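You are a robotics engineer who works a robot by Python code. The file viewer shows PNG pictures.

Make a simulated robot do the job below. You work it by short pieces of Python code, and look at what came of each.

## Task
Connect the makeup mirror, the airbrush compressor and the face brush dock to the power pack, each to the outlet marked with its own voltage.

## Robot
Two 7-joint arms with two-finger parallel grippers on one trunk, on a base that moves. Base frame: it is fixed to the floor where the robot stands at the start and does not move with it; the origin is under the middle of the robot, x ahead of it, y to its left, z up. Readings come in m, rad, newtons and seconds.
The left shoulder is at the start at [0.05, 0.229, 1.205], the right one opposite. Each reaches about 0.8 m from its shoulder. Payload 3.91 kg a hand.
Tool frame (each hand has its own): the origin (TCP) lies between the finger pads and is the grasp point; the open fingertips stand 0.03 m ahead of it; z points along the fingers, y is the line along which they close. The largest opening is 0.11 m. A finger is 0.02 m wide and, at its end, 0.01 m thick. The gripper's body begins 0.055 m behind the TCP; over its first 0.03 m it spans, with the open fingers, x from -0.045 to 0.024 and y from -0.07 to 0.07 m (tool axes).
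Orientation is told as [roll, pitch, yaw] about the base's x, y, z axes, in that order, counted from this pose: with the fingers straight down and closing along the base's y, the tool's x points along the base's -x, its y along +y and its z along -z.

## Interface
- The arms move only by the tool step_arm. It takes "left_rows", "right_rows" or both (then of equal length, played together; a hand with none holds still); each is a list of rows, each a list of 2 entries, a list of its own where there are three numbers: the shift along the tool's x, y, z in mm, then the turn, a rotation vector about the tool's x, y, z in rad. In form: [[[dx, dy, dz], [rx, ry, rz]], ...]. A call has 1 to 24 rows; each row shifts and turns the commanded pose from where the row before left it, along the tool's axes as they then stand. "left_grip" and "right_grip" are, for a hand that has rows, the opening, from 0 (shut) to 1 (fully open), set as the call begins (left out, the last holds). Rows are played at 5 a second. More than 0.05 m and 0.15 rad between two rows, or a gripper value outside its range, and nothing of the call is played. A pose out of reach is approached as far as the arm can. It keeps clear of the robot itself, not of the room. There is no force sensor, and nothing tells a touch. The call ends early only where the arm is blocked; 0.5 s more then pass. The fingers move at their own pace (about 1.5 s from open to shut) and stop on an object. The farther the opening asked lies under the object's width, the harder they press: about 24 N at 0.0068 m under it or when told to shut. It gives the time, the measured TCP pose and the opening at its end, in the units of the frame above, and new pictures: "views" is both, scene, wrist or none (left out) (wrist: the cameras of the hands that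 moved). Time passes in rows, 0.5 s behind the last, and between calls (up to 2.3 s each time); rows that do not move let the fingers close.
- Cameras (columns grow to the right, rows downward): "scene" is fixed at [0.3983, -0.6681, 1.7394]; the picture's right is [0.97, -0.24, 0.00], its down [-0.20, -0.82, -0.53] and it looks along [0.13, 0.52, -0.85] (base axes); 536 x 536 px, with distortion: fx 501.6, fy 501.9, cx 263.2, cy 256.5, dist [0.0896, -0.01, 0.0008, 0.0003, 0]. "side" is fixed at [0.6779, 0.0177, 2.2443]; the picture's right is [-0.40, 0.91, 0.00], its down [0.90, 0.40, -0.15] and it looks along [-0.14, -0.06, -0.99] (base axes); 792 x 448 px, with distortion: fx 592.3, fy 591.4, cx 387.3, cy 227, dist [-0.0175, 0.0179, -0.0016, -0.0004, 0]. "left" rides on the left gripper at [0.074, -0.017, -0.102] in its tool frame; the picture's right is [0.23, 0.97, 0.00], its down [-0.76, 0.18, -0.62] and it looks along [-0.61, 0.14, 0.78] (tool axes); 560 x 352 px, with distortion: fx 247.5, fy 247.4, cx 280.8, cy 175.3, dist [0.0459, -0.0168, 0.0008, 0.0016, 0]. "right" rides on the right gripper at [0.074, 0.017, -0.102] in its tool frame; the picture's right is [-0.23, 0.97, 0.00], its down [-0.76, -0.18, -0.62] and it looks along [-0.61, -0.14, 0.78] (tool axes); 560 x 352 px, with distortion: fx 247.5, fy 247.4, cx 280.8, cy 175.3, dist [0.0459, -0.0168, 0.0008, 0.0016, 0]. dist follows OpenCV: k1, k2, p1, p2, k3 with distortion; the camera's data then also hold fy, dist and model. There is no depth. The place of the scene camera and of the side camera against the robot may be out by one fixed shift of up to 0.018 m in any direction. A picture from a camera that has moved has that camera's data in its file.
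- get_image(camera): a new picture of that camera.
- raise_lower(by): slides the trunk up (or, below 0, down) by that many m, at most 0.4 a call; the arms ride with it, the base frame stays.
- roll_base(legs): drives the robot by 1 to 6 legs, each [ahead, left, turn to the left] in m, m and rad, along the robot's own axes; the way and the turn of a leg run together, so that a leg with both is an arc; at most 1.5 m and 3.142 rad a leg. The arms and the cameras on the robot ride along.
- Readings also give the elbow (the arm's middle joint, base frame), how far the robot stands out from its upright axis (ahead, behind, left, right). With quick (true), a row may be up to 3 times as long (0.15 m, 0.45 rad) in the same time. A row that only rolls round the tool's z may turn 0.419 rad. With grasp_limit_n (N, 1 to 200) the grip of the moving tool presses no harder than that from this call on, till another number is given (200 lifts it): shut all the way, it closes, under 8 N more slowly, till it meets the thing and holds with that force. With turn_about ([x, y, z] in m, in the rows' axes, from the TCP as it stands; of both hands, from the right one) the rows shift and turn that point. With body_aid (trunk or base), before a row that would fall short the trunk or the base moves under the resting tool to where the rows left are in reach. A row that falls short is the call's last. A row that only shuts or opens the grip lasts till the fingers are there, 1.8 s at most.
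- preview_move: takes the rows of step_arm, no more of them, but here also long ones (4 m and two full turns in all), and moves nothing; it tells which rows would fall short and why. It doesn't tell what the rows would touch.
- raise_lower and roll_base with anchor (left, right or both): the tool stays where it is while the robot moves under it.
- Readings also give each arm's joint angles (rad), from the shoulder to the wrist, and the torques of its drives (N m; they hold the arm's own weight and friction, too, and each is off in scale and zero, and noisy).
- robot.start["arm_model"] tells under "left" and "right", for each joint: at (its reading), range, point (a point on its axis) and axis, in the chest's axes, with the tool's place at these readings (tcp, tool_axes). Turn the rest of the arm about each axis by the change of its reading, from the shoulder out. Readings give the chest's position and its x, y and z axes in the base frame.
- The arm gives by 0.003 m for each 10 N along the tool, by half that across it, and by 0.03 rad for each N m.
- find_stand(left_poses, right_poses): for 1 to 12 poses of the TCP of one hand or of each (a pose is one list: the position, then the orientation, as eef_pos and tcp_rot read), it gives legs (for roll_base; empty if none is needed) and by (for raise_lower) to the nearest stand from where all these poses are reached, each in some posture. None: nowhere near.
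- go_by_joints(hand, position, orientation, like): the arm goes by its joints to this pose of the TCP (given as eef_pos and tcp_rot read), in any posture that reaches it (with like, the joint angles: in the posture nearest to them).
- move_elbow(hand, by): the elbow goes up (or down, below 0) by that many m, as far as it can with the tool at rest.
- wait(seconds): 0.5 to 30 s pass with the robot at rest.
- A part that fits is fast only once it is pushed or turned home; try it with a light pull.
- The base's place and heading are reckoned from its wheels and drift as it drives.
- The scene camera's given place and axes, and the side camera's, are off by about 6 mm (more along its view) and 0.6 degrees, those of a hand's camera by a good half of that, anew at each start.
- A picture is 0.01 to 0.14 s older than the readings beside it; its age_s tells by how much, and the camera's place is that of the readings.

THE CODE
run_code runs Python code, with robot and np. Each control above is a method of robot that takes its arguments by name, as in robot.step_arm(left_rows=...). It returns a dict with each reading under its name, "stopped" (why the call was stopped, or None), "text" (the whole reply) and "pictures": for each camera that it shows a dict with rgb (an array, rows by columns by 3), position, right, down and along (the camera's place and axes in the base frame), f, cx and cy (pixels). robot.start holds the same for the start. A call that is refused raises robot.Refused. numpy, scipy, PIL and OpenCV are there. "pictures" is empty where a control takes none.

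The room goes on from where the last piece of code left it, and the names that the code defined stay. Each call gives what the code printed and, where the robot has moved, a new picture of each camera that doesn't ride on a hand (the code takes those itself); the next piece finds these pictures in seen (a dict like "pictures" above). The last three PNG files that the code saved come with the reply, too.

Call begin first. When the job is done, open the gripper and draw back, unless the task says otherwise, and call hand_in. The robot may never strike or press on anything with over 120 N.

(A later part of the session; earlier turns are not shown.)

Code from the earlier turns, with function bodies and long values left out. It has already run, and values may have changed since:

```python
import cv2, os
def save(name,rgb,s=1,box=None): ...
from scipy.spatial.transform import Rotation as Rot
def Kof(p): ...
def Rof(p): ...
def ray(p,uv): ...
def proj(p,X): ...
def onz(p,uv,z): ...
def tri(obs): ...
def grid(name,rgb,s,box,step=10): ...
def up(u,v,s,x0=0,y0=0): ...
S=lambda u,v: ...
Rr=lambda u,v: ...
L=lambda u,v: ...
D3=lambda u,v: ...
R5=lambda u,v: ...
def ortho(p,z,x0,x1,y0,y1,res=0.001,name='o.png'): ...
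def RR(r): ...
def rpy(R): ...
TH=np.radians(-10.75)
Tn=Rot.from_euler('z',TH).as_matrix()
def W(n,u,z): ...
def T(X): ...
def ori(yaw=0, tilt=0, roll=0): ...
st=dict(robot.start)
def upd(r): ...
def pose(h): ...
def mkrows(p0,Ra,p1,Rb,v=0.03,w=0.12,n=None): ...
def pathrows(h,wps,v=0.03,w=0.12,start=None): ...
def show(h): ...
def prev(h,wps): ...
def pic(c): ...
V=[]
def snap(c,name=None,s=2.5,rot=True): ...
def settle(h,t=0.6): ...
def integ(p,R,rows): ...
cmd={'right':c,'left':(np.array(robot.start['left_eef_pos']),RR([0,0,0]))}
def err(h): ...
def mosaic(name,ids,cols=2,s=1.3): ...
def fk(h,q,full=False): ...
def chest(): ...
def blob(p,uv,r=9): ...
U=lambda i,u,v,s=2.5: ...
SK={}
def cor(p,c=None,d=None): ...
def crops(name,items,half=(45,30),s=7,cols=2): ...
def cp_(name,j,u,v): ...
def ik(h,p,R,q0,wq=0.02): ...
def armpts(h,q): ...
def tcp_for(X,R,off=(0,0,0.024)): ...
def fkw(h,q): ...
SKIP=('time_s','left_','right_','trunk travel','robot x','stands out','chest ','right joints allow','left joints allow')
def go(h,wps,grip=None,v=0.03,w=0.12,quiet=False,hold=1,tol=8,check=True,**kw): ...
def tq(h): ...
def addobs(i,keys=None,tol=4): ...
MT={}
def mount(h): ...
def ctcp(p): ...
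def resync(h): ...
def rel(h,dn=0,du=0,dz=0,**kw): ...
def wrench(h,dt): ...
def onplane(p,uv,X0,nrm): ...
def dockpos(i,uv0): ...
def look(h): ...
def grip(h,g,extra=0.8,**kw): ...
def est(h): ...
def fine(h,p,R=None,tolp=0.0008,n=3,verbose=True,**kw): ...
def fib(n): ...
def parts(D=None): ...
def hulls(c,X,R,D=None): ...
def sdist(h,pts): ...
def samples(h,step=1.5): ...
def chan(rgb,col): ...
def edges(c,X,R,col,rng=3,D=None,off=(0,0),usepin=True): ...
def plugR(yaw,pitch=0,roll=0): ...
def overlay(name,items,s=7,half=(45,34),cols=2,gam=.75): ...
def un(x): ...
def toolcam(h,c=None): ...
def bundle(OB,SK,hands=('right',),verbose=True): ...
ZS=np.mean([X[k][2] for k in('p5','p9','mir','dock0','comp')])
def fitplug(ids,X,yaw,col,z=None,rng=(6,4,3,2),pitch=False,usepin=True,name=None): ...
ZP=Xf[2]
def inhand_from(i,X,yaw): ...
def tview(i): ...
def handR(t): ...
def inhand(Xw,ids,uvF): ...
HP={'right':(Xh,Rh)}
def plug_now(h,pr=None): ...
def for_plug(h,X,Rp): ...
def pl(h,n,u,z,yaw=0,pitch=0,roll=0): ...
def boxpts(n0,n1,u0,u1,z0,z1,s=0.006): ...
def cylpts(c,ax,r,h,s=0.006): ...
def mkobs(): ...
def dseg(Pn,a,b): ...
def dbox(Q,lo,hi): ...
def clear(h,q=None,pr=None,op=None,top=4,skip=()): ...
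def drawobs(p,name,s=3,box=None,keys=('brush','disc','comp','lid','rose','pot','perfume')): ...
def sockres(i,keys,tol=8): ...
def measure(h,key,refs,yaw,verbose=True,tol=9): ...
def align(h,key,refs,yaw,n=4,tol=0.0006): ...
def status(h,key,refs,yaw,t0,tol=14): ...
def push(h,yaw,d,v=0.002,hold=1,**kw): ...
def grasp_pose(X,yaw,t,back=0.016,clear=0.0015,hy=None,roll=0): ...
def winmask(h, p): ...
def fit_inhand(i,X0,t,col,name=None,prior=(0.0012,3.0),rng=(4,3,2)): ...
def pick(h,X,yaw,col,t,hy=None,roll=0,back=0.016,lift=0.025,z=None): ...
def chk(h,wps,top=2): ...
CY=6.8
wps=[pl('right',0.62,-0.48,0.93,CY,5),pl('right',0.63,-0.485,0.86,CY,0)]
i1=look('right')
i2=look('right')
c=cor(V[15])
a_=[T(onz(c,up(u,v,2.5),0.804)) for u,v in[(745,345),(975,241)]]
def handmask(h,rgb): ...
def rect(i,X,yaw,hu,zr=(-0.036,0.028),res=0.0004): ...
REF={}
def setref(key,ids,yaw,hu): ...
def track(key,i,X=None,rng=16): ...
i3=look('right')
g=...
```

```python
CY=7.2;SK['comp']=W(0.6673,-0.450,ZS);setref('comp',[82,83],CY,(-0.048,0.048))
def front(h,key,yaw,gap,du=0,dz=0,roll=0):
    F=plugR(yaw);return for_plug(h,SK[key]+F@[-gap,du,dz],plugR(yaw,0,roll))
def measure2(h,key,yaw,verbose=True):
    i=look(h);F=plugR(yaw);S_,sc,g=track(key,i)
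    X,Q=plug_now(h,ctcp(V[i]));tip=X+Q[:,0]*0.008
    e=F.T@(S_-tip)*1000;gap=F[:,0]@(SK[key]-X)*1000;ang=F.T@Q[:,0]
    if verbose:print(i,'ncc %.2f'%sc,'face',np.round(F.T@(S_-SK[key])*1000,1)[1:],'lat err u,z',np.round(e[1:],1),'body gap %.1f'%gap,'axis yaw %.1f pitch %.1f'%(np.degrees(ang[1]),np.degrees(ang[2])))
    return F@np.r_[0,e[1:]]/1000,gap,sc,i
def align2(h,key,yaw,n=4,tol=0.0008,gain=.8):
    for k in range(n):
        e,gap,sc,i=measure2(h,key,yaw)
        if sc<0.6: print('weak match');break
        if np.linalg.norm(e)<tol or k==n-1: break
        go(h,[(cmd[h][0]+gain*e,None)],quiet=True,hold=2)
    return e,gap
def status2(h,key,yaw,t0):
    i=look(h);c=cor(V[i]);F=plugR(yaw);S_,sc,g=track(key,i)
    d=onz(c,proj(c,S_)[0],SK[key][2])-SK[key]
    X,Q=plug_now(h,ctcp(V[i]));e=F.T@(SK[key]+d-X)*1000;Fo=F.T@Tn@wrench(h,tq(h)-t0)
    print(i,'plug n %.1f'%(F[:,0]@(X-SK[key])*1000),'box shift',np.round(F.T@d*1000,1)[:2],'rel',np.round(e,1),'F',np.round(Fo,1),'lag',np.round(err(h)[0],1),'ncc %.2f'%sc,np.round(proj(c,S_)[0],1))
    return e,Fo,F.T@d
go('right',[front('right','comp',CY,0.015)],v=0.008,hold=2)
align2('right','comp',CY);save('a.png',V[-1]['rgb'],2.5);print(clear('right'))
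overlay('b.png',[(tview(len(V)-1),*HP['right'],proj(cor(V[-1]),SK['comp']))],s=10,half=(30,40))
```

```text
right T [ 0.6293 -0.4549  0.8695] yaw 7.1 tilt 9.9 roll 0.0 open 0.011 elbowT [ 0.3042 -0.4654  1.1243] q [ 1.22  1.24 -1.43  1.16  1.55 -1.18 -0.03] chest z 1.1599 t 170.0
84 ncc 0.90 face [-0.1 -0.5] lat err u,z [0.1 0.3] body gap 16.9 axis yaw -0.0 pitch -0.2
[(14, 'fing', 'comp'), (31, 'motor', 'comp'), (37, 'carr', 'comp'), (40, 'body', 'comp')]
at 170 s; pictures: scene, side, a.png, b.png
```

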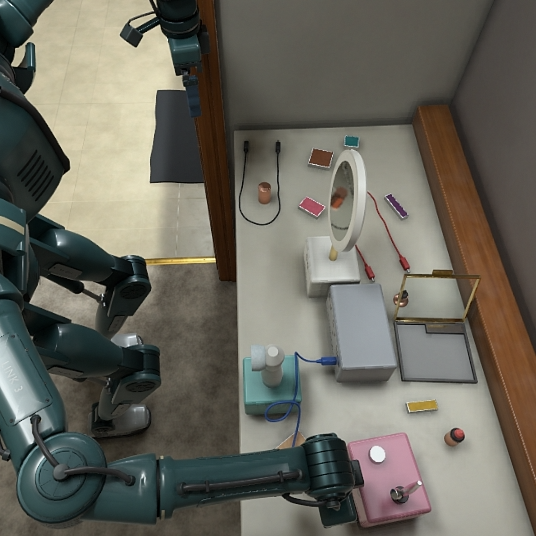

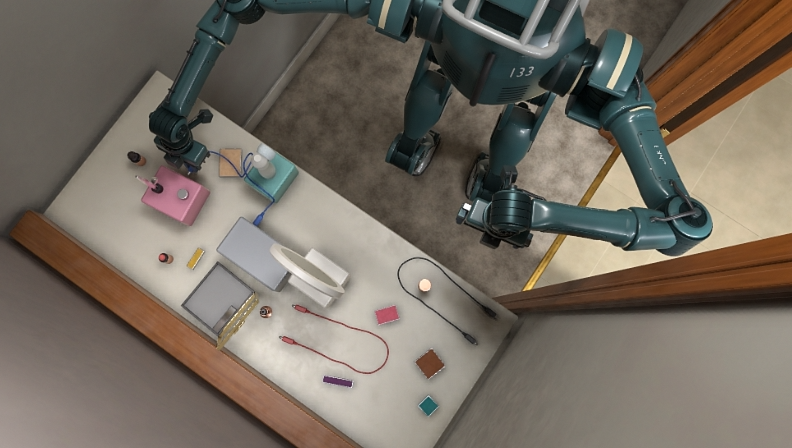

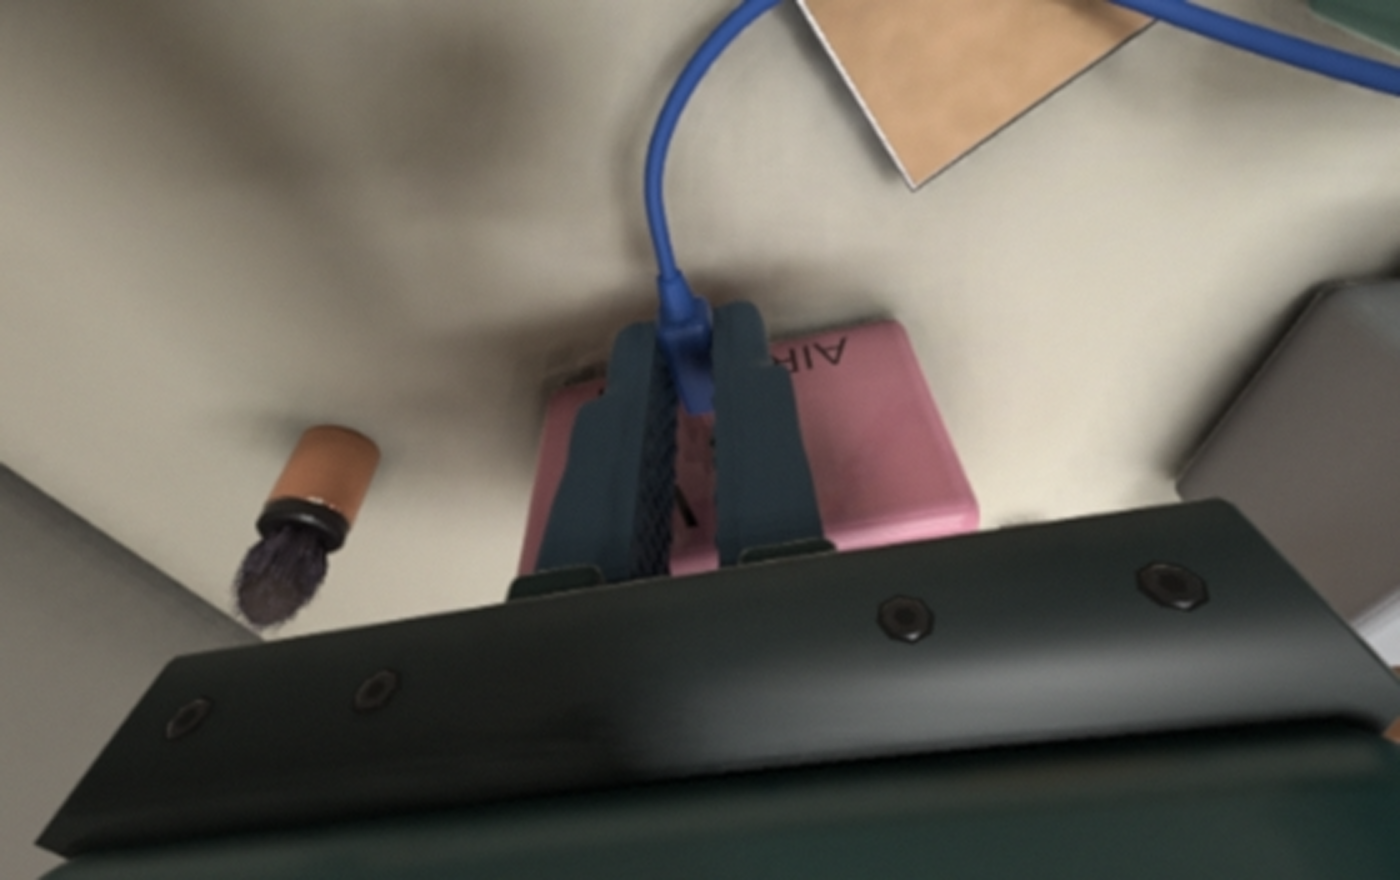

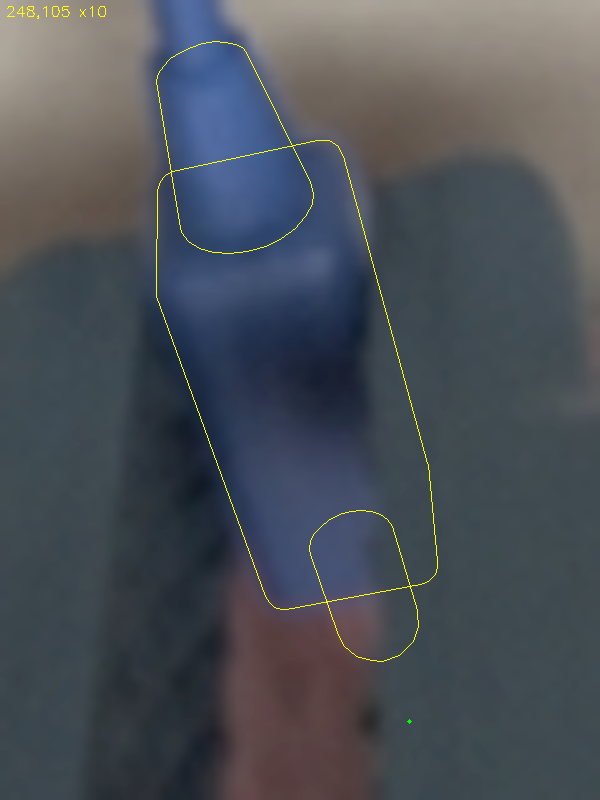

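```python
def insert(h,key,yaw,stat,nmax=12,step=0.002,slide=0.003,t0=None):
    if t0 is None: push(h,yaw,0.002);t0=tq(h)
    js=[]
    for k in range(nmax):
        push(h,yaw,step,tol=12);e,Fo,d=stat(t0);js.append(len(V)-1)
        if Fo[0]>17 or (d[0]>slide and Fo[0]>3): break
    return t0,js
t0,js=insert('right','comp',CY,lambda t0:status2('right','comp',CY,t0))
crops('a.png',[(j,(295,155)) for j in js[-6:]],half=(38,35),s=6,cols=3)
```

```text
85 plug n -13.6 box shift [ 0.8 -0.5] rel [14.4 -1.2  1.1] F [-2.4  0.9  1.8] lag [-2.3  0.4 -1. ] ncc 0.89 [285.7 175.1]
86 plug n -11.4 box shift [ 0.3 -0.8] rel [11.7 -0.8  0.1] F [-1.2  1.3  1.2] lag [-2.9 -0.5  0.6] ncc 0.91 [285.5 171.2]
87 plug n -11.8 box shift [-1.7  0.1] rel [10.1 -0.4 -0.3] F [-0.2  1.1  0. ] lag [-3.  -0.5  0.9] ncc 0.89 [285.4 169.1]
88 plug n -8.3 box shift [ 0.2 -0.9] rel [8.5 0.1 1. ] F [1.2 0.6 1. ] lag [-3.  -0.2 -0.6] ncc 0.91 [285.8 168.8]
89 plug n -6.0 box shift [ 0.1 -0.6] rel [ 6.1 -0.   1.6] F [4.1 1.  0.8] lag [-2.4  0.1 -0.1] ncc 0.88 [284.9 167. ]
90 plug n -5.9 box shift [-1.5  0.2] rel [4.4 0.4 1.7] F [4.5 0.6 0.6] lag [-5.1 -0.2 -1.4] ncc 0.89 [284.9 165.2]
91 plug n -4.3 box shift [-1.4 -0.1] rel [3.  0.4 2.3] F [7.8 0.1 0.6] lag [-4.5  0.  -0.7] ncc 0.88 [284.5 164.4]
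92 plug n -3.4 box shift [-0.2  0.2] rel [3.2 0.1 1.5] F [ 9.5  0.  -0.3] lag [-6.8 -1.1 -1.1] ncc 0.87 [284.1 163.8]
93 plug n -0.3 box shift [ 0.7 -0. ] rel [ 1.  -0.2  1.3] F [8.6 0.5 0. ] lag [-5.6 -0.3  0.5] ncc 0.86 [282.9 161.3]
94 plug n 1.1 box shift [ 0.1 -0.9] rel [-1.1  0.   1.7] F [ 8.8 -0.8  0.2] lag [-5.4 -1.4 -0.9] ncc 0.86 [282.5 159.4]
95 plug n 2.5 box shift [ 1.5 -1.2] rel [-1.  -0.4  1.7] F [8.8 0.1 1.4] lag [-5.5 -1.3 -1. ] ncc 0.85 [281.9 159.5]
96 plug n 6.0 box shift [10.9 -2. ] rel [ 4.9 -2.4  0.5] F [ 8.8 -0.   0.5] lag [-5.6 -1.7 -0.8] ncc 0.66 [280.7 165.3]
at 178 s; pictures: scene, side, a.png
```

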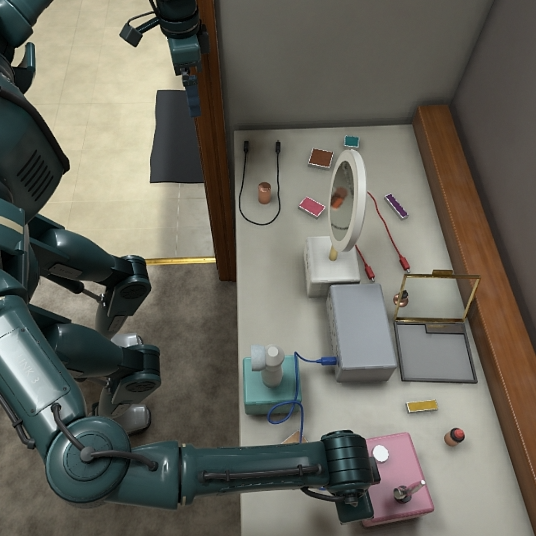

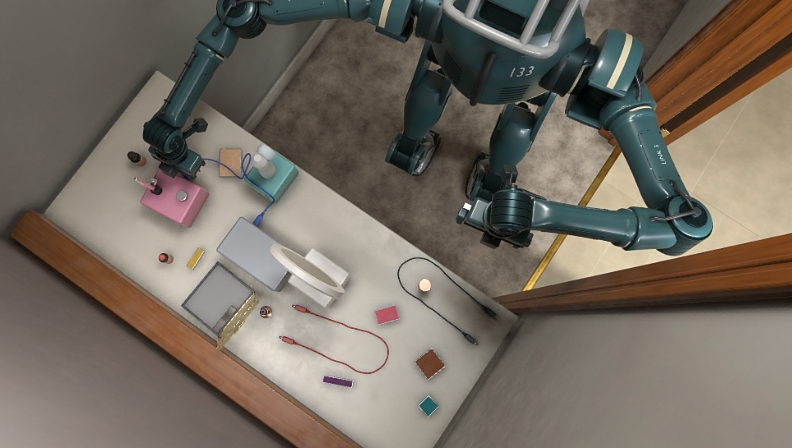

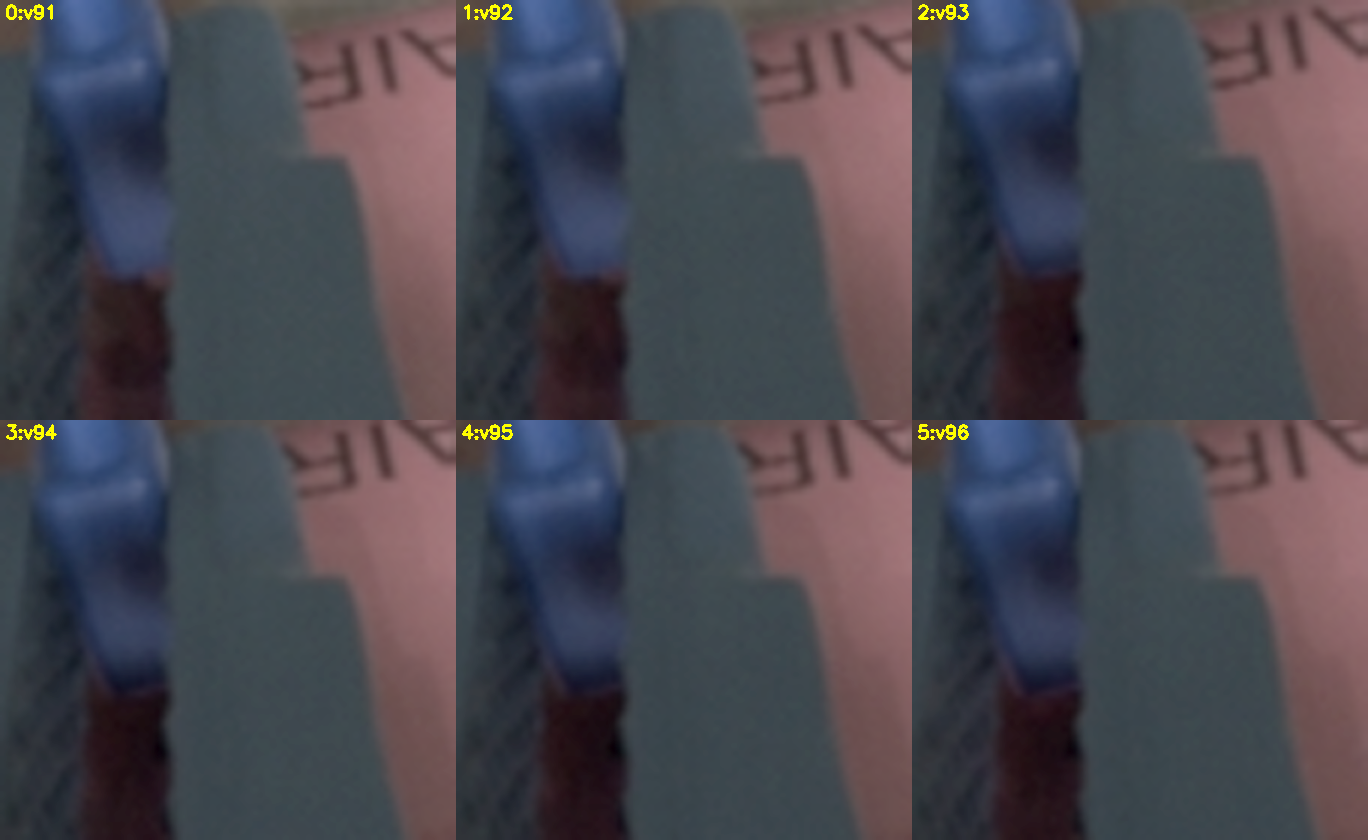

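```python
def relshift(i,j,box):
    x0,y0,x1,y1=box;a=V[i]['rgb'].mean(2).astype(np.float32);b=V[j]['rgb'].mean(2).astype(np.float32)
    hp=lambda g:g-cv2.GaussianBlur(g,(0,0),4)
    r=cv2.matchTemplate(hp(b)[y0-7:y1+7,x0-7:x1+7],hp(a)[y0:y1,x0:x1],cv2.TM_CCOEFF_NORMED)
    v,u=np.unravel_index(r[1:-1,1:-1].argmax(),(13,13));v+=1;u+=1;pk=lambda l,c,r:0.5*(l-r)/(l-2*c+r)
    return np.round([u-7+pk(*r[v,u-1:u+2]),v-7+pk(*r[v-1:v+2,u]),r[v,u]],2)
def pulltest(h,yaw,t0,box,npull=5,Fp=-6.5):
    j0=len(V)-1;F=plugR(yaw);tot=0
    def rep(tag):
        i=look(h);Fo=F.T@Tn@wrench(h,tq(h)-t0);print(tag,i,'F',np.round(Fo,1),'plug n %.1f'%(F[:,0]@plug_now(h)[0]*1000),'label shift',relshift(j0,i,box));return Fo
    push(h,yaw,-0.003,tol=12)
    for k in range(npull):
        push(h,yaw,-0.002,tol=12)
        if rep('pull')[0]<Fp: break
    push(h,yaw,-0.001,tol=12);rep('pull')
    push(h,yaw,0.003,tol=12)
    for k in range(5):
        push(h,yaw,0.002,tol=12)
        if rep('push')[0]>6.5: break
    push(h,yaw,-0.0035,tol=12);rep('ease')
bx=(312,112,345,138)
for j in(92,93,94,95):print(j,relshift(96,j,bx))
pulltest('right',CY,t0,bx)
grip('right',0.3,extra=0.5);j3=look('right')
crops('a.png',[(j,(290,155)) for j in [96,j3-1,j3]],half=(38,40),s=6,cols=3)
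```

```text
92 [0.47 4.85 0.9 ]
93 [0.11 1.97 0.97]
94 [-0.12  0.13  0.98]
95 [-0.03 -0.04  0.99]
pull 97 F [-1.9  1.   2.4] plug n 610.7 label shift [-0.07 -0.18  0.98]
pull 98 F [-5.6  1.8  4.4] plug n 609.3 label shift [-0.   -0.04  0.99]
pull 99 F [-7.2  2.1  5.8] plug n 608.0 label shift [0.   0.27 0.97]
pull 100 F [-8.5  2.4  3.9] plug n 608.2 label shift [0.   0.19 0.98]
push 101 F [ 4.  -1.   2.6] plug n 608.0 label shift [0.08 0.69 0.96]
push 102 F [ 4.4 -1.2  4.1] plug n 607.6 label shift [0.09 0.6  0.95]
push 103 F [ 9.3 -0.5  1.6] plug n 608.7 label shift [-0.08 -0.05  0.99]
ease 104 F [3.4 0.2 2.9] plug n 609.2 label shift [-0.06 -0.06  0.99]
grip 0.3 t 184.2 0.0328 -> 0.0328
at 185 s; pictures: scene, side, a.png
```

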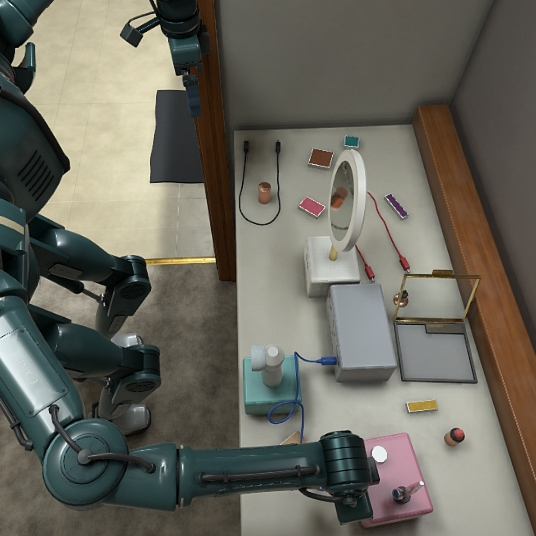

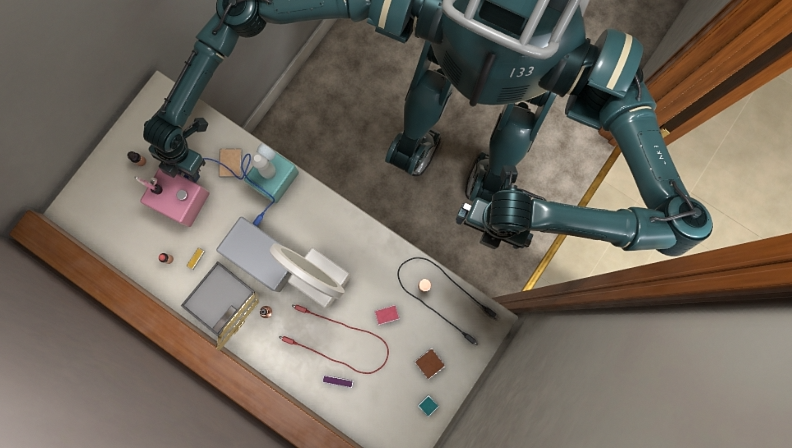

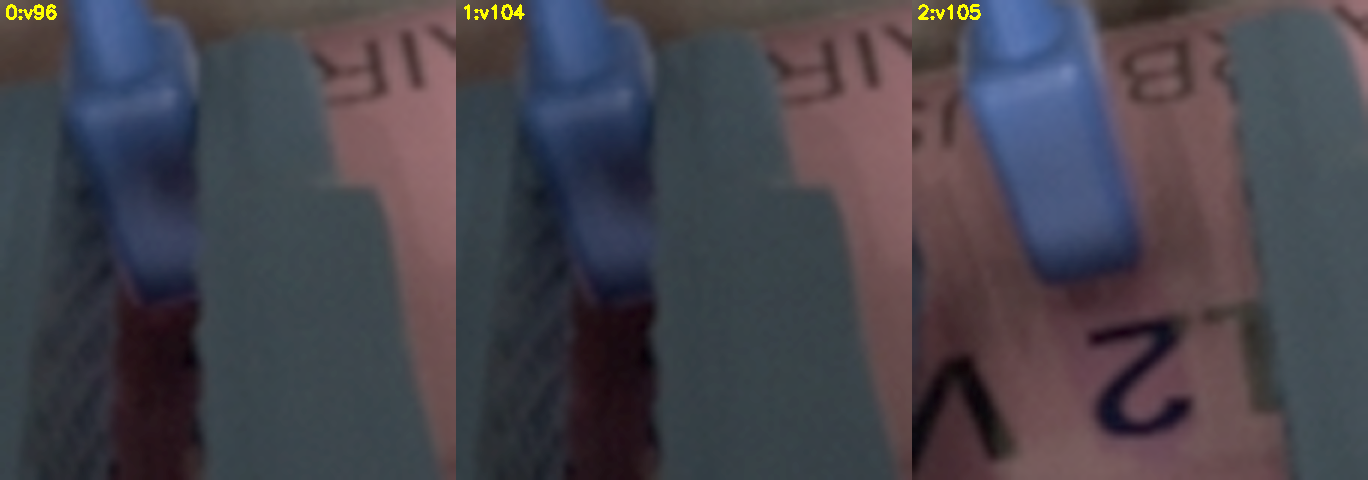

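```python
resync('right');p,R=cmd['right']
go('right',[(p+W(-0.008,0,0.03),None)],v=0.008,quiet=True)
wps=[(p+W(-0.03,0,0.08),None),(W(0.61,-0.47,0.98),ori(45,10)),(W(0.63,-0.44,0.95),ori(75,10))];chk('right',wps)
go('right',wps,grip=0.8,hold=3);i=look('right');save('a.png',V[i]['rgb'],2.5)
```

```text
[ 0.623 -0.452  0.95 ] ikerr 0.000 [(12, 'fing', 'comp'), (28, 'motor', 'comp')] [ 1.3  1.3 -1.3  1.3  1.5 -1.4  0. ]
[ 0.61 -0.47  0.98] ikerr 0.000 [(46, 'fing', 'comp'), (52, 'motor', 'comp')] [ 1.4  1.3 -1.3  1.2  1.6 -1.5 -0.8]
[ 0.63 -0.44  0.95] ikerr 0.000 [(24, 'carr', 'comp'), (25, 'body', 'comp')] [ 1.4  1.2 -1.3  1.   1.6 -1.5 -1.3]
right T [ 0.6288 -0.4396  0.9497] yaw 75.0 tilt 10.3 roll 0.3 open 0.0876 elbowT [ 0.3221 -0.4602  1.1339] q [ 1.4   1.2  -1.35  1.03  1.66 -1.54 -1.29] chest z 1.1504 t 189.3
at 189 s; pictures: scene, side, a.png
```

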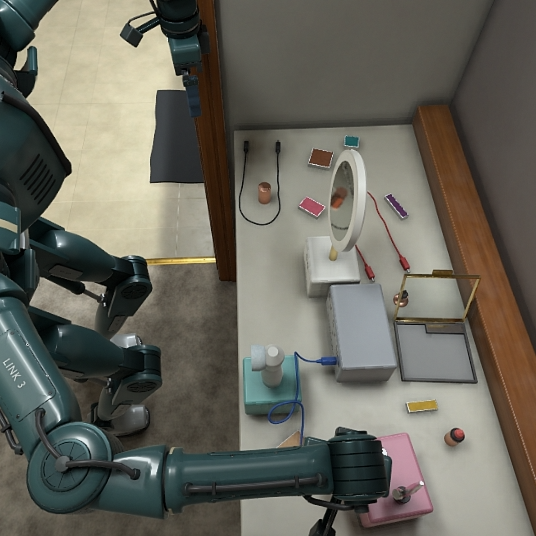

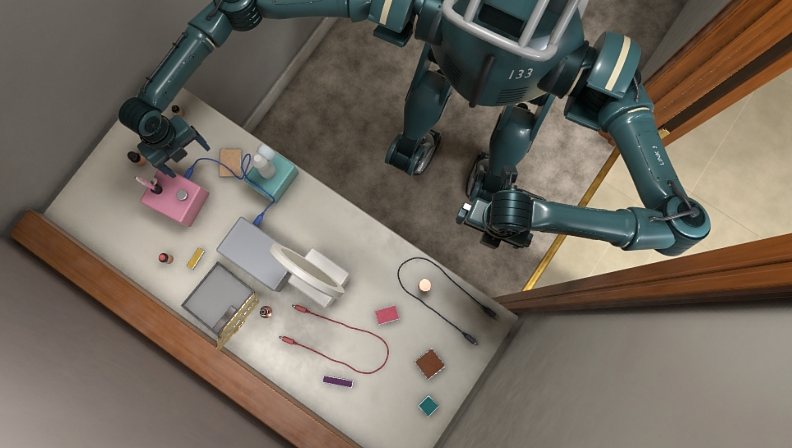

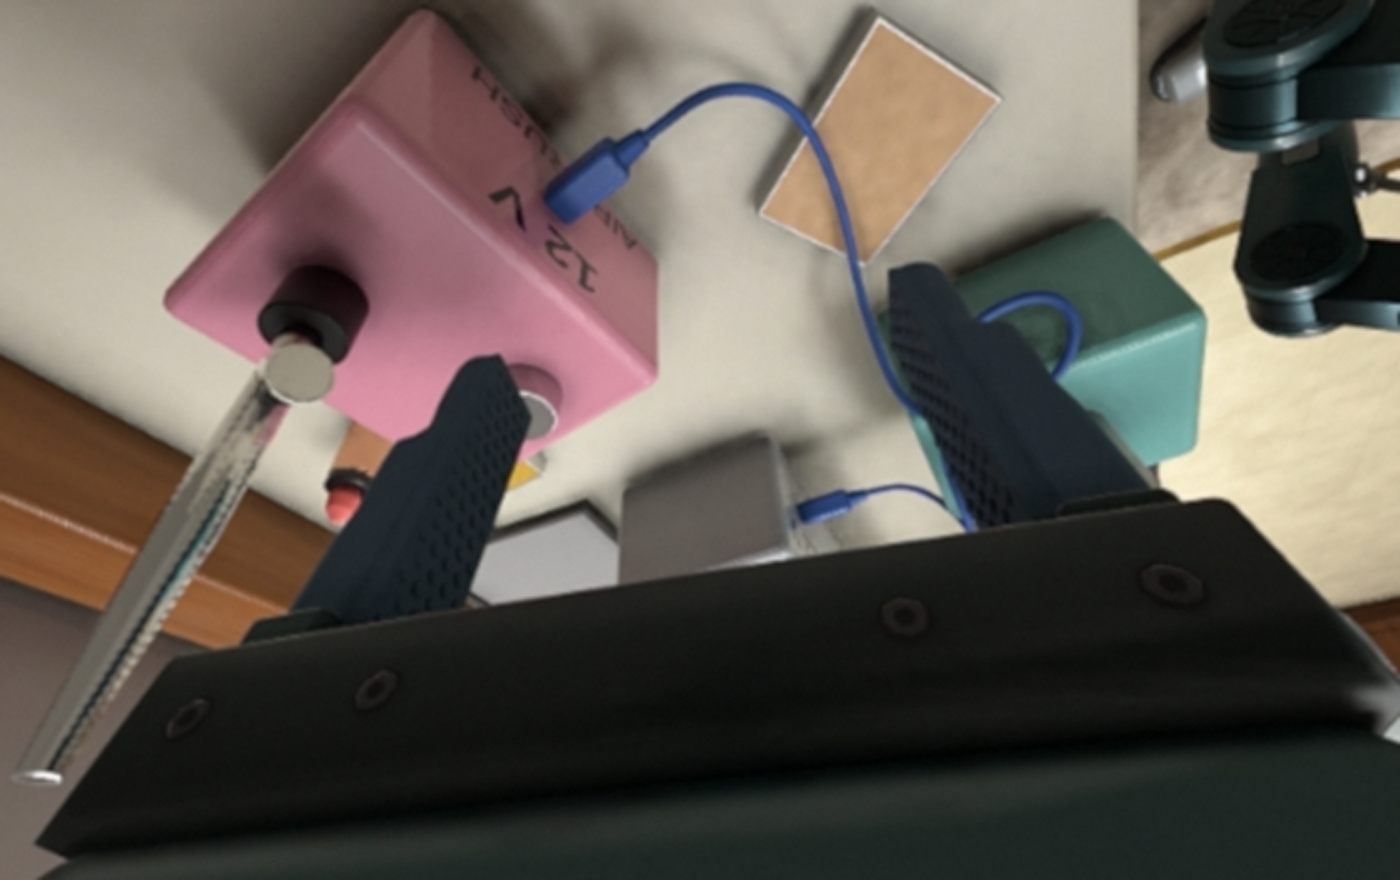

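```python
SK['comp']=SK['comp']+plugR(CY)[:,0]*0.003
wps=[(W(0.60,-0.45,1.06),None),(W(0.52,-0.40,1.10),ori(45,15)),(W(0.50,-0.15,1.10),ori(45,18))];chk('right',wps)
go('right',wps,hold=1)
class whatif:
    def __init__(s,n,u,hd,z=None): s.a=(n,u,hd,z)
    def __enter__(s):
        s.old=(st['chest position'],st['chest axes']);n,u,hd,z=s.a
        st['chest position']=list(W(n,u,z or s.old[0][2]));st['chest axes']=(Tn@Rot.from_euler('z',hd,degrees=True).as_matrix()).T.tolist()
    def __exit__(s,*a): st['chest position'],st['chest axes']=s.old
print(T(chest()[0]))
Xb1,yb1=W(0.593,0.349,ZP),88;Xb2,yb2=W(0.513,0.353,ZP),88
for cand in[(0.08,0.025,25),(0.10,0.03,27),(0.13,0.055,10.75)]:
    with whatif(*cand):
        print(cand)
        for nm,pr in{'far':grasp_pose(Xb1,yb1,18),'near':grasp_pose(Xb2,yb2,18),'p9':front('right','p9',0,0.0,roll=-8),'mir':front('right','mir',0,0.015)}.items():
            q,e=ik('right',*pr,[1.4,.5,-1.6,1.4,1.4,-1.2,0]);print(' ',nm,'%.3f'%e,np.round(q,2),armpts('right',q)[0],clear('right',q=q,pr=pr,op=.03,top=3))
```

```text
[ 0.6  -0.45  1.06] ikerr 0.000 [(24, 'fing', 'comp'), (40, 'fing', 'comp')] [ 1.6  1.3 -1.3  1.1  1.6 -1.8 -1.2]
[ 0.52 -0.4   1.1 ] ikerr 0.000 [(93, 'fing', 'comp'), (100, 'fing', 'brush')] [ 1.6  1.6 -1.2  1.7  1.7 -1.8 -0.4]
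[ 0.5  -0.15  1.1 ] ikerr 0.000 [(76, 'fing', 'brush'), (77, 'fing', 'brush')] [ 1.7  1.1 -1.2  2.1  1.7 -1.6  0.4]
right T [ 0.4988 -0.15    1.1021] yaw 45.1 tilt 18.1 roll -0.1 open 0.0876 elbowT [ 0.3406 -0.4434  1.1715] q [ 1.6   1.12 -1.17  2.09  1.68 -1.64  0.39] chest z 1.159 t 193.6
[0.0479 0.0091 1.159 ]
(0.08, 0.025, 25)
  far 0.001 [ 1.29 -0.04 -1.56  0.76  1.46 -1.09 -0.32] [ 0.4782 -0.0074  1.0742] [(47, 'motor', 'lwall'), (50, 'cam', 'rose'), (57, 'fing', 'lwall')]
  near 0.000 [ 1.29  0.03 -1.63  1.12  1.34 -1.08  0.03] [ 0.4873 -0.0249  1.0723] [(43, 'motor', 'lwall'), (53, 'fing', 'lwall'), (64, 'wrist', 'lwall')]
  p9 0.000 [ 1.34  1.32 -1.63  1.83  1.2  -1.33  1.02] [ 0.4322 -0.389   1.1355] [(5, 'fing', 'pack'), (5, 'fore', 'disc'), (6, 'wrist', 'disc')]
  mir 0.001 [ 1.29  1.05 -1.57  1.96  1.17 -1.37  1.4 ] [ 0.4808 -0.3269  1.1123] [(20, 'fing', 'mirbase'), (26, 'motor', 'disc'), (34, 'wrist', 'disc')]
(0.1, 0.03, 27)
  far 0.000 [ 1.3   0.08 -1.59  0.97  1.41 -1.08 -0.17] [ 0.517  -0.0202  1.0741] [(47, 'motor', 'lwall'), (50, 'cam', 'rose'), (57, 'fing', 'lwall')]
  near 0.000 [ 1.29  0.1  -1.64  1.26  1.29 -1.09  0.15] [ 0.5189 -0.0258  1.0717] [(43, 'motor', 'lwall'), (53, 'fing', 'lwall'), (64, 'wrist', 'lwall')]
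  p9 0.000 [ 1.33  1.43 -1.65  1.94  1.19 -1.32  1.06] [ 0.4418 -0.3939  1.142 ] [(5, 'fing', 'pack'), (5, 'fore', 'disc'), (6, 'wrist', 'disc')]
  mir 0.001 [ 1.28  1.14 -1.58  2.07  1.15 -1.37  1.46] [ 0.4986 -0.3305  1.1162] [(20, 'fing', 'mirbase'), (26, 'motor', 'disc'), (34, 'wrist', 'disc')]
(0.13, 0.055, 10.75)
  far 0.001 [ 1.27 -0.27 -1.6   0.76  1.43 -1.1  -0.32] [ 0.4776 -0.0078  1.071 ] [(47, 'motor', 'lwall'), (50, 'cam', 'rose'), (57, 'fing', 'lwall')]
  near 0.000 [ 1.26 -0.21 -1.67  1.12  1.31 -1.1   0.02] [ 0.4861 -0.0258  1.0669] [(43, 'motor', 'lwall'), (53, 'fing', 'lwall'), (64, 'wrist', 'lwall')]
  p9 0.000 [ 1.35  1.08 -1.62  1.83  1.17 -1.38  1.  ] [ 0.4278 -0.3901  1.1215] [(5, 'fing', 'pack'), (5, 'fore', 'disc'), (6, 'wrist', 'disc')]
  mir 0.001 [ 1.28  0.82 -1.56  1.96  1.14 -1.42  1.37] [ 0.4754 -0.3282  1.0949] [(20, 'fing', 'mirbase'), (26, 'motor', 'disc'), (34, 'wrist', 'disc')]
at 194 s; pictures: scene, side
```

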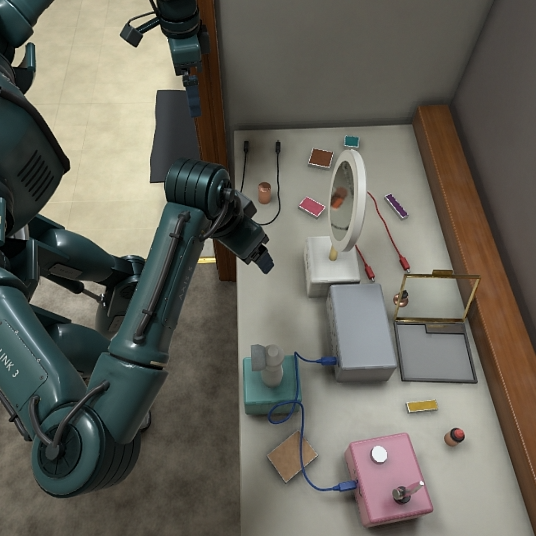

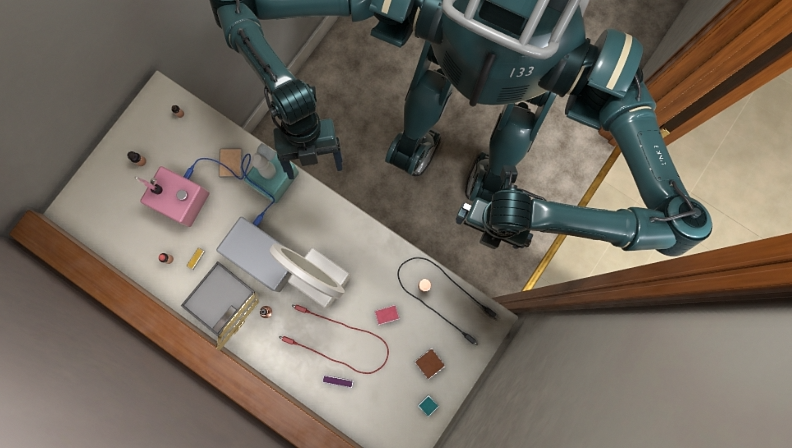

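```python
upd(robot.wait(seconds=.5));cmd['left']=pose('left')
go('left',[(W(0.32,0.22,1.10),None)],hold=2);print(clear('left'))
go('right',[(W(0.46,-0.15,1.12),None)],hold=1,quiet=True)
def basemove(n,u,hd,anchor=None):
    x,y,a=st['robot x, y, heading'];cp,cR=chest();a=np.arctan2(cR[1,0],cR[0,0]);tgt=W(n,u,0);d=Rot.from_euler('z',-a).apply(tgt-[cp[0],cp[1],0]);da=np.radians(hd)+TH-a
    legs=[]
    if np.linalg.norm(d)>0.004: legs.append([float(d[0]),float(d[1]),0.])
    if abs(da)>0.01: legs.append([0.,0.,float(da)])
    print(legs);r=upd(robot.roll_base(legs=legs,**({'anchor':anchor} if anchor else {})))
    print(r['stopped'],[l for l in r['text'].split('\n') if l.strip() and not l.startswith(SKIP)]);upd(robot.wait(seconds=.8))
    resync('right');resync('left') if 'left' in MT else cmd.update(left=pose('left'))
    cp,cR=chest();print('chest',T(cp),np.degrees(np.arctan2(cR[1,0],cR[0,0])-TH));show('right');show('left')
basemove(0.08,0.025,25);print(clear('left'),clear('right'))
```

```text
left T [0.3183 0.2196 1.1024] yaw 10.9 tilt -0.0 roll 0.1 open 0.1099 elbowT [0.2128 0.498  1.2335] q [ 1.94  0.84 -1.43  2.25 -1.12  1.73 -1.68] chest z 1.154 t 195.5
[(68, 'fore', 'lwall'), (100, 'upper', 'lwall'), (122, 'carr', 'lwall'), (122, 'fing', 'lwall')]
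[[0.03396797436458851, 0.009808769870441547, 0.0], [0.0, 0.0, 0.24780941865219183]]
None []
chest [0.0782 0.0234 1.1532] 25.186469428133034
right T [ 0.517  -0.028   1.1189] yaw 59.3 tilt 18.0 roll 0.1 open 0.0876 elbowT [ 0.468  -0.35    1.1714] q [ 1.66  1.15 -1.11  2.19  1.78 -1.7   0.49] chest z 1.1532 t 199.2
left T [0.2903 0.2955 1.1005] yaw 25.3 tilt -0.0 roll 0.0 open 0.1099 elbowT [0.1199 0.5379 1.2366] q [ 1.94  0.84 -1.43  2.25 -1.12  1.73 -1.68] chest z 1.1532 t 199.2
[(83, 'fore', 'lwall'), (83, 'motor', 'lwall'), (89, 'wrist', 'lwall'), (103, 'body', 'lwall')] [(90, 'fing', 'disc'), (106, 'carr', 'disc'), (108, 'body', 'disc'), (125, 'motor', 'disc')]
at 199 s; pictures: scene, side
```

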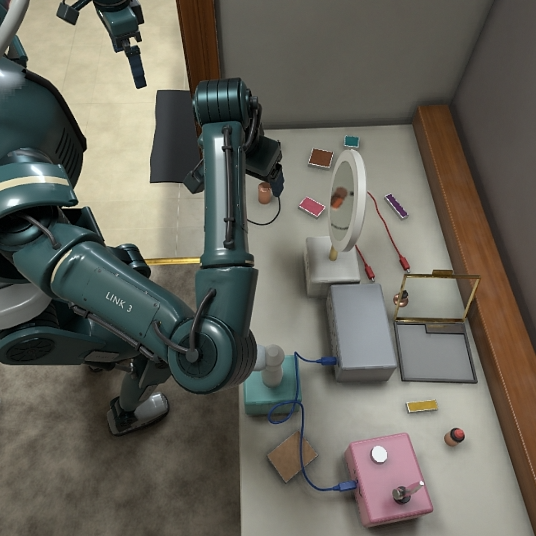

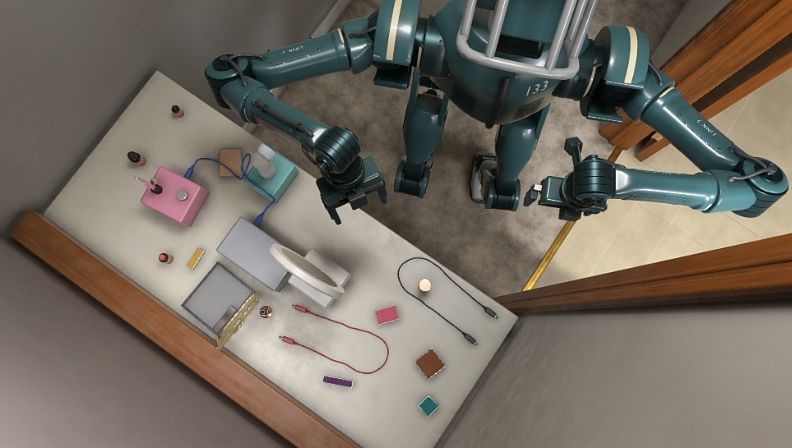

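```python
wps=[(W(0.53,0.12,1.0),ori(80,20)),(W(0.555,0.27,0.92),ori(86,20))];chk('right',wps)
go('right',wps,grip=0.6,hold=3);i1=look('right');save('a.png',V[i1]['rgb'],2.5);print(i1,clear('right'))
c=cor(V[i1]);print(proj(c,[Xb1,Xb2])*2.5)
```

```text
[0.53 0.12 1.  ] ikerr 0.000 [(70, 'fing', 'disc'), (71, 'upper', 'brush')] [ 1.4  0.8 -1.3  2.   1.5 -1.4  0.2]
[0.555 0.27  0.92 ] ikerr 0.000 [(71, 'upper', 'brush'), (75, 'upper', 'disc')] [ 1.4  0.3 -1.4  1.4  1.3 -1.3  0. ]
right T [0.5532 0.2726 0.9206] yaw 85.7 tilt 19.8 roll 0.1 open 0.0656 elbowT [ 0.5162 -0.0916  1.0875] q [ 1.32  0.26 -1.4   1.37  1.3  -1.28  0.03] chest z 1.1595 t 202.4
107 [(80, 'fore', 'disc'), (83, 'upper', 'disc'), (94, 'fing', 'rose'), (99, 'motor', 'lwall')]
[[639.7601 306.9422]
 [837.246  259.2018]]
at 202 s; pictures: scene, side, a.png
```

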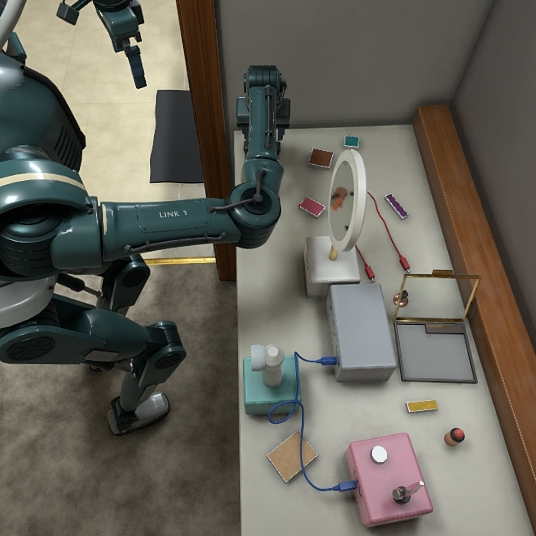

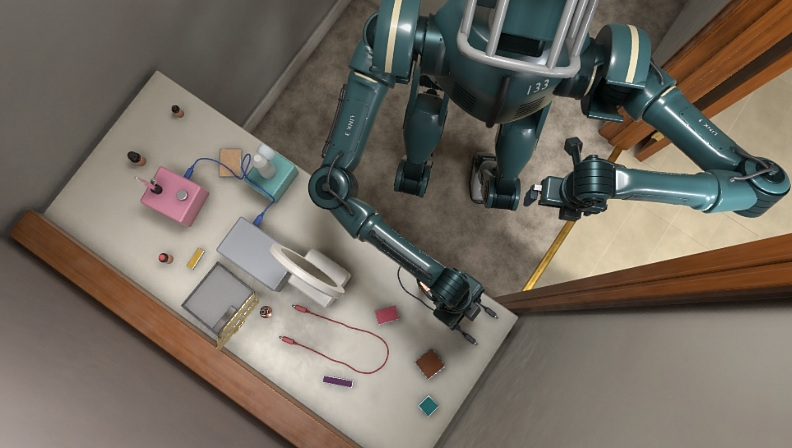

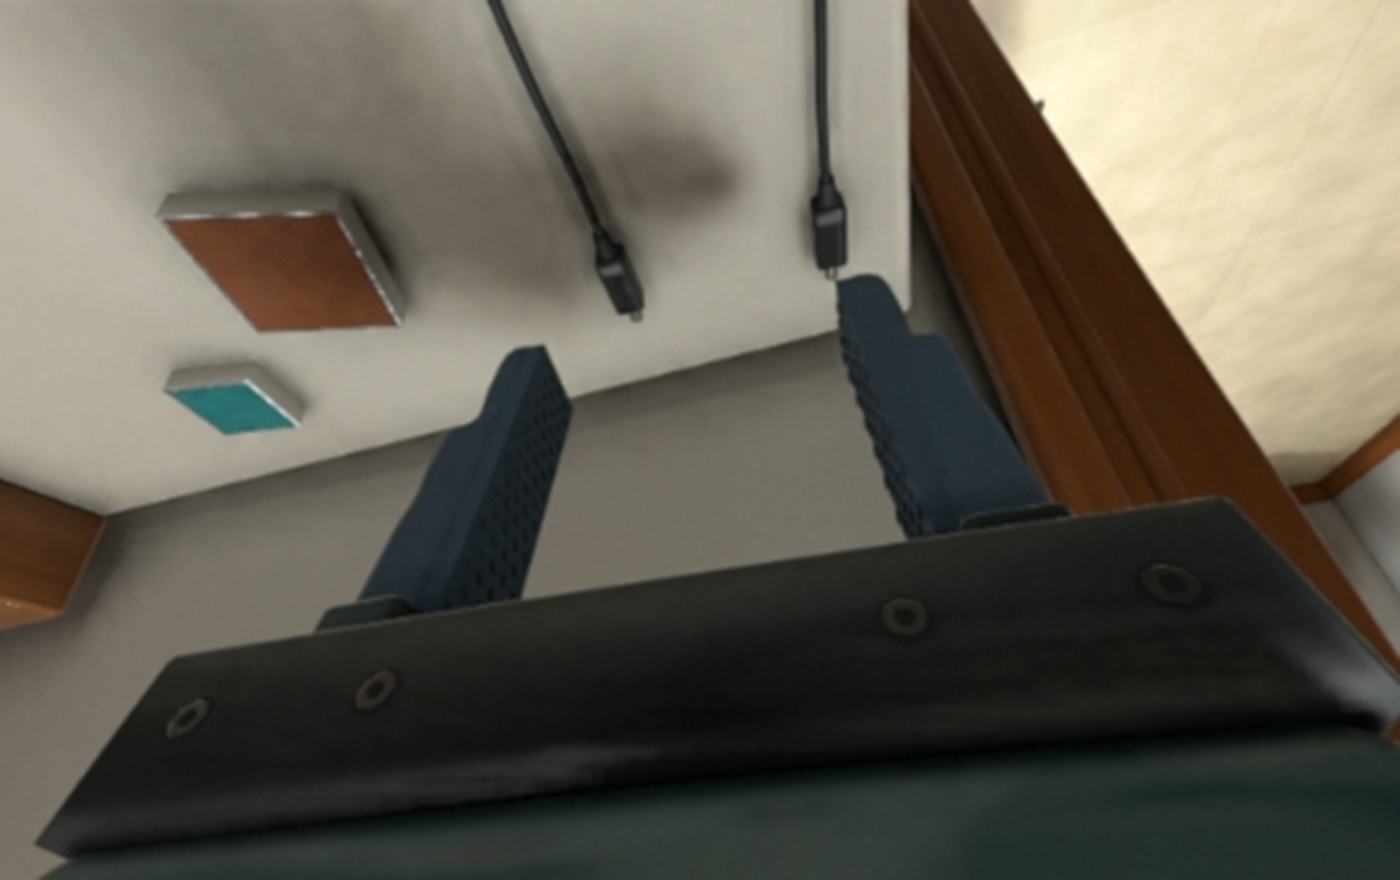

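```python
c=cor(V[107])
def guess(c,uvtip,uvcone,s=2.5):
    a=onz(c,up(*uvtip,s),ZP);b=onz(c,up(*uvcone,s),ZP);d=(a-b)/np.linalg.norm(a-b);print('len',np.linalg.norm(a-b));dd=T(d)
    return (a+b)/2+d*0.0135,np.degrees(np.arctan2(dd[1],dd[0]))
Xb1,yb1=guess(c,(637,315),(599,232));Xb2,yb2=guess(c,(831,271),(826,178));print(T(Xb1),yb1,T(Xb2),yb2)
Xb1,yb1=fitplug([107],Xb1,yb1,'black',z=ZP,rng=(3,2,2),name='b.png');Xb2,yb2=fitplug([107],Xb2,yb2,'black',z=ZP,rng=(3,2,2),name='c.png')
pg,Rg=grasp_pose(Xb1,yb1,20);wps=[(pg+[0,0,0.04],Rg)];chk('right',wps+[(pg,Rg)])
go('right',wps,grip=0.33,hold=3);i=look('right');Xa,ya=fitplug([i],Xb1,yb1,'black',z=ZP,rng=(4,3,2),name='a.png')
```

```text
len 0.04354571803190105
len 0.04238602177018896
[0.5953 0.3441 0.8065] 85.96318406250094 [0.5157 0.35   0.8065] 85.80052451066615
plug [0.5957 0.3454 0.8065] yaw 86.2 pitch 0.0 rms 0.20 n 43
plug [0.5159 0.3514 0.8065] yaw 85.3 pitch 0.0 rms 0.18 n 48
[0.594 0.319 0.874] ikerr 0.000 [(54, 'motor', 'lwall'), (59, 'fing', 'lwall')] [ 1.3  0.  -1.4  0.9  1.3 -1.2 -0.2]
[0.594 0.319 0.834] ikerr 0.000 [(44, 'cam', 'rose'), (54, 'motor', 'lwall')] [ 1.2  0.  -1.4  0.8  1.3 -1.1 -0.3]
right T [0.5913 0.3196 0.8738] yaw 86.2 tilt 19.8 roll 0.2 open 0.0365 elbowT [ 0.4898 -0.0303  1.0715] q [ 1.28  0.04 -1.39  0.92  1.32 -1.19 -0.22] chest z 1.1595 t 203.7
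plug [0.5951 0.3446 0.8065] yaw 85.5 pitch 0.0 rms 0.38 n 69
at 204 s; pictures: scene, side, b.png, c.png, a.png
```

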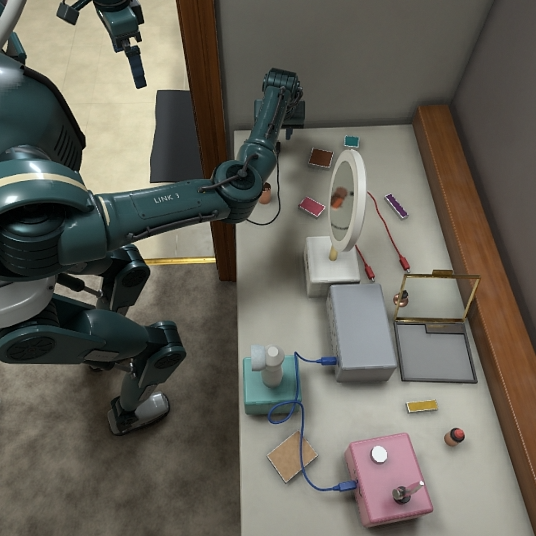

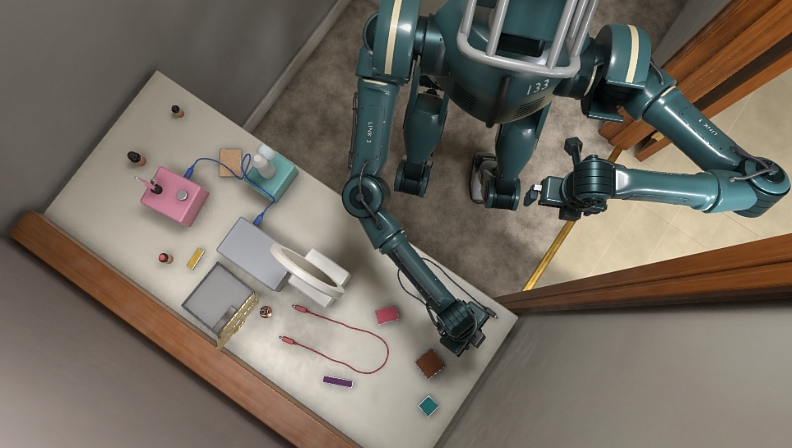

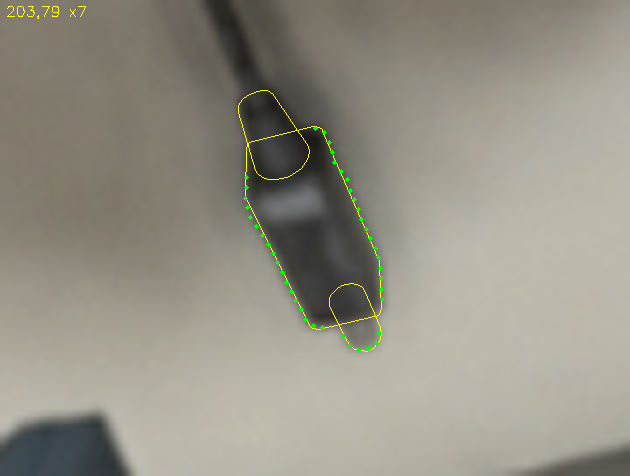

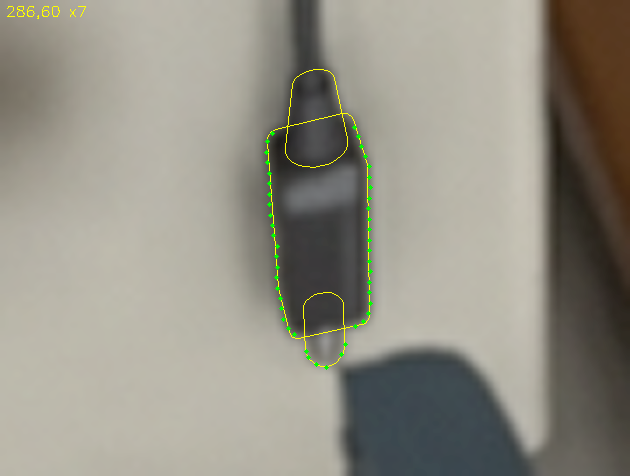

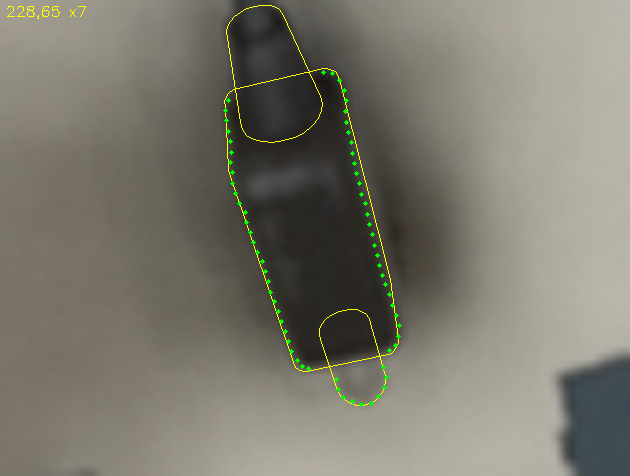

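```python
pick('right',(Xa+Xb1)/2,86,'black',20)
```

```text
fine 1 [-1.6387 -0.3592  0.368 ] [-0.2341 -0.4181  0.2235]
plug [0.5949 0.3446 0.8065] yaw 85.8 pitch 0.0 rms 0.48 n 68
at grasp [ 0.9959 -0.4989 -0.5387] [(43, 'cam', 'rose'), (54, 'motor', 'lwall')]
grip 0.0 t 208.7 0.0108 -> 0.0108
right T [0.5934 0.3185 0.8588] yaw 86.4 tilt 19.8 roll -0.5 open 0.0108 elbowT [ 0.4834 -0.0281  1.0645] q [ 1.25  0.04 -1.38  0.9   1.28 -1.17 -0.24] chest z 1.1595 t 211.3
in hand [-15.9   0.   34.5  20. ] -> [-16.1  -0.1  34.6  20.5] n 20
at 211 s; pictures: scene, side, b.png, a.png
```

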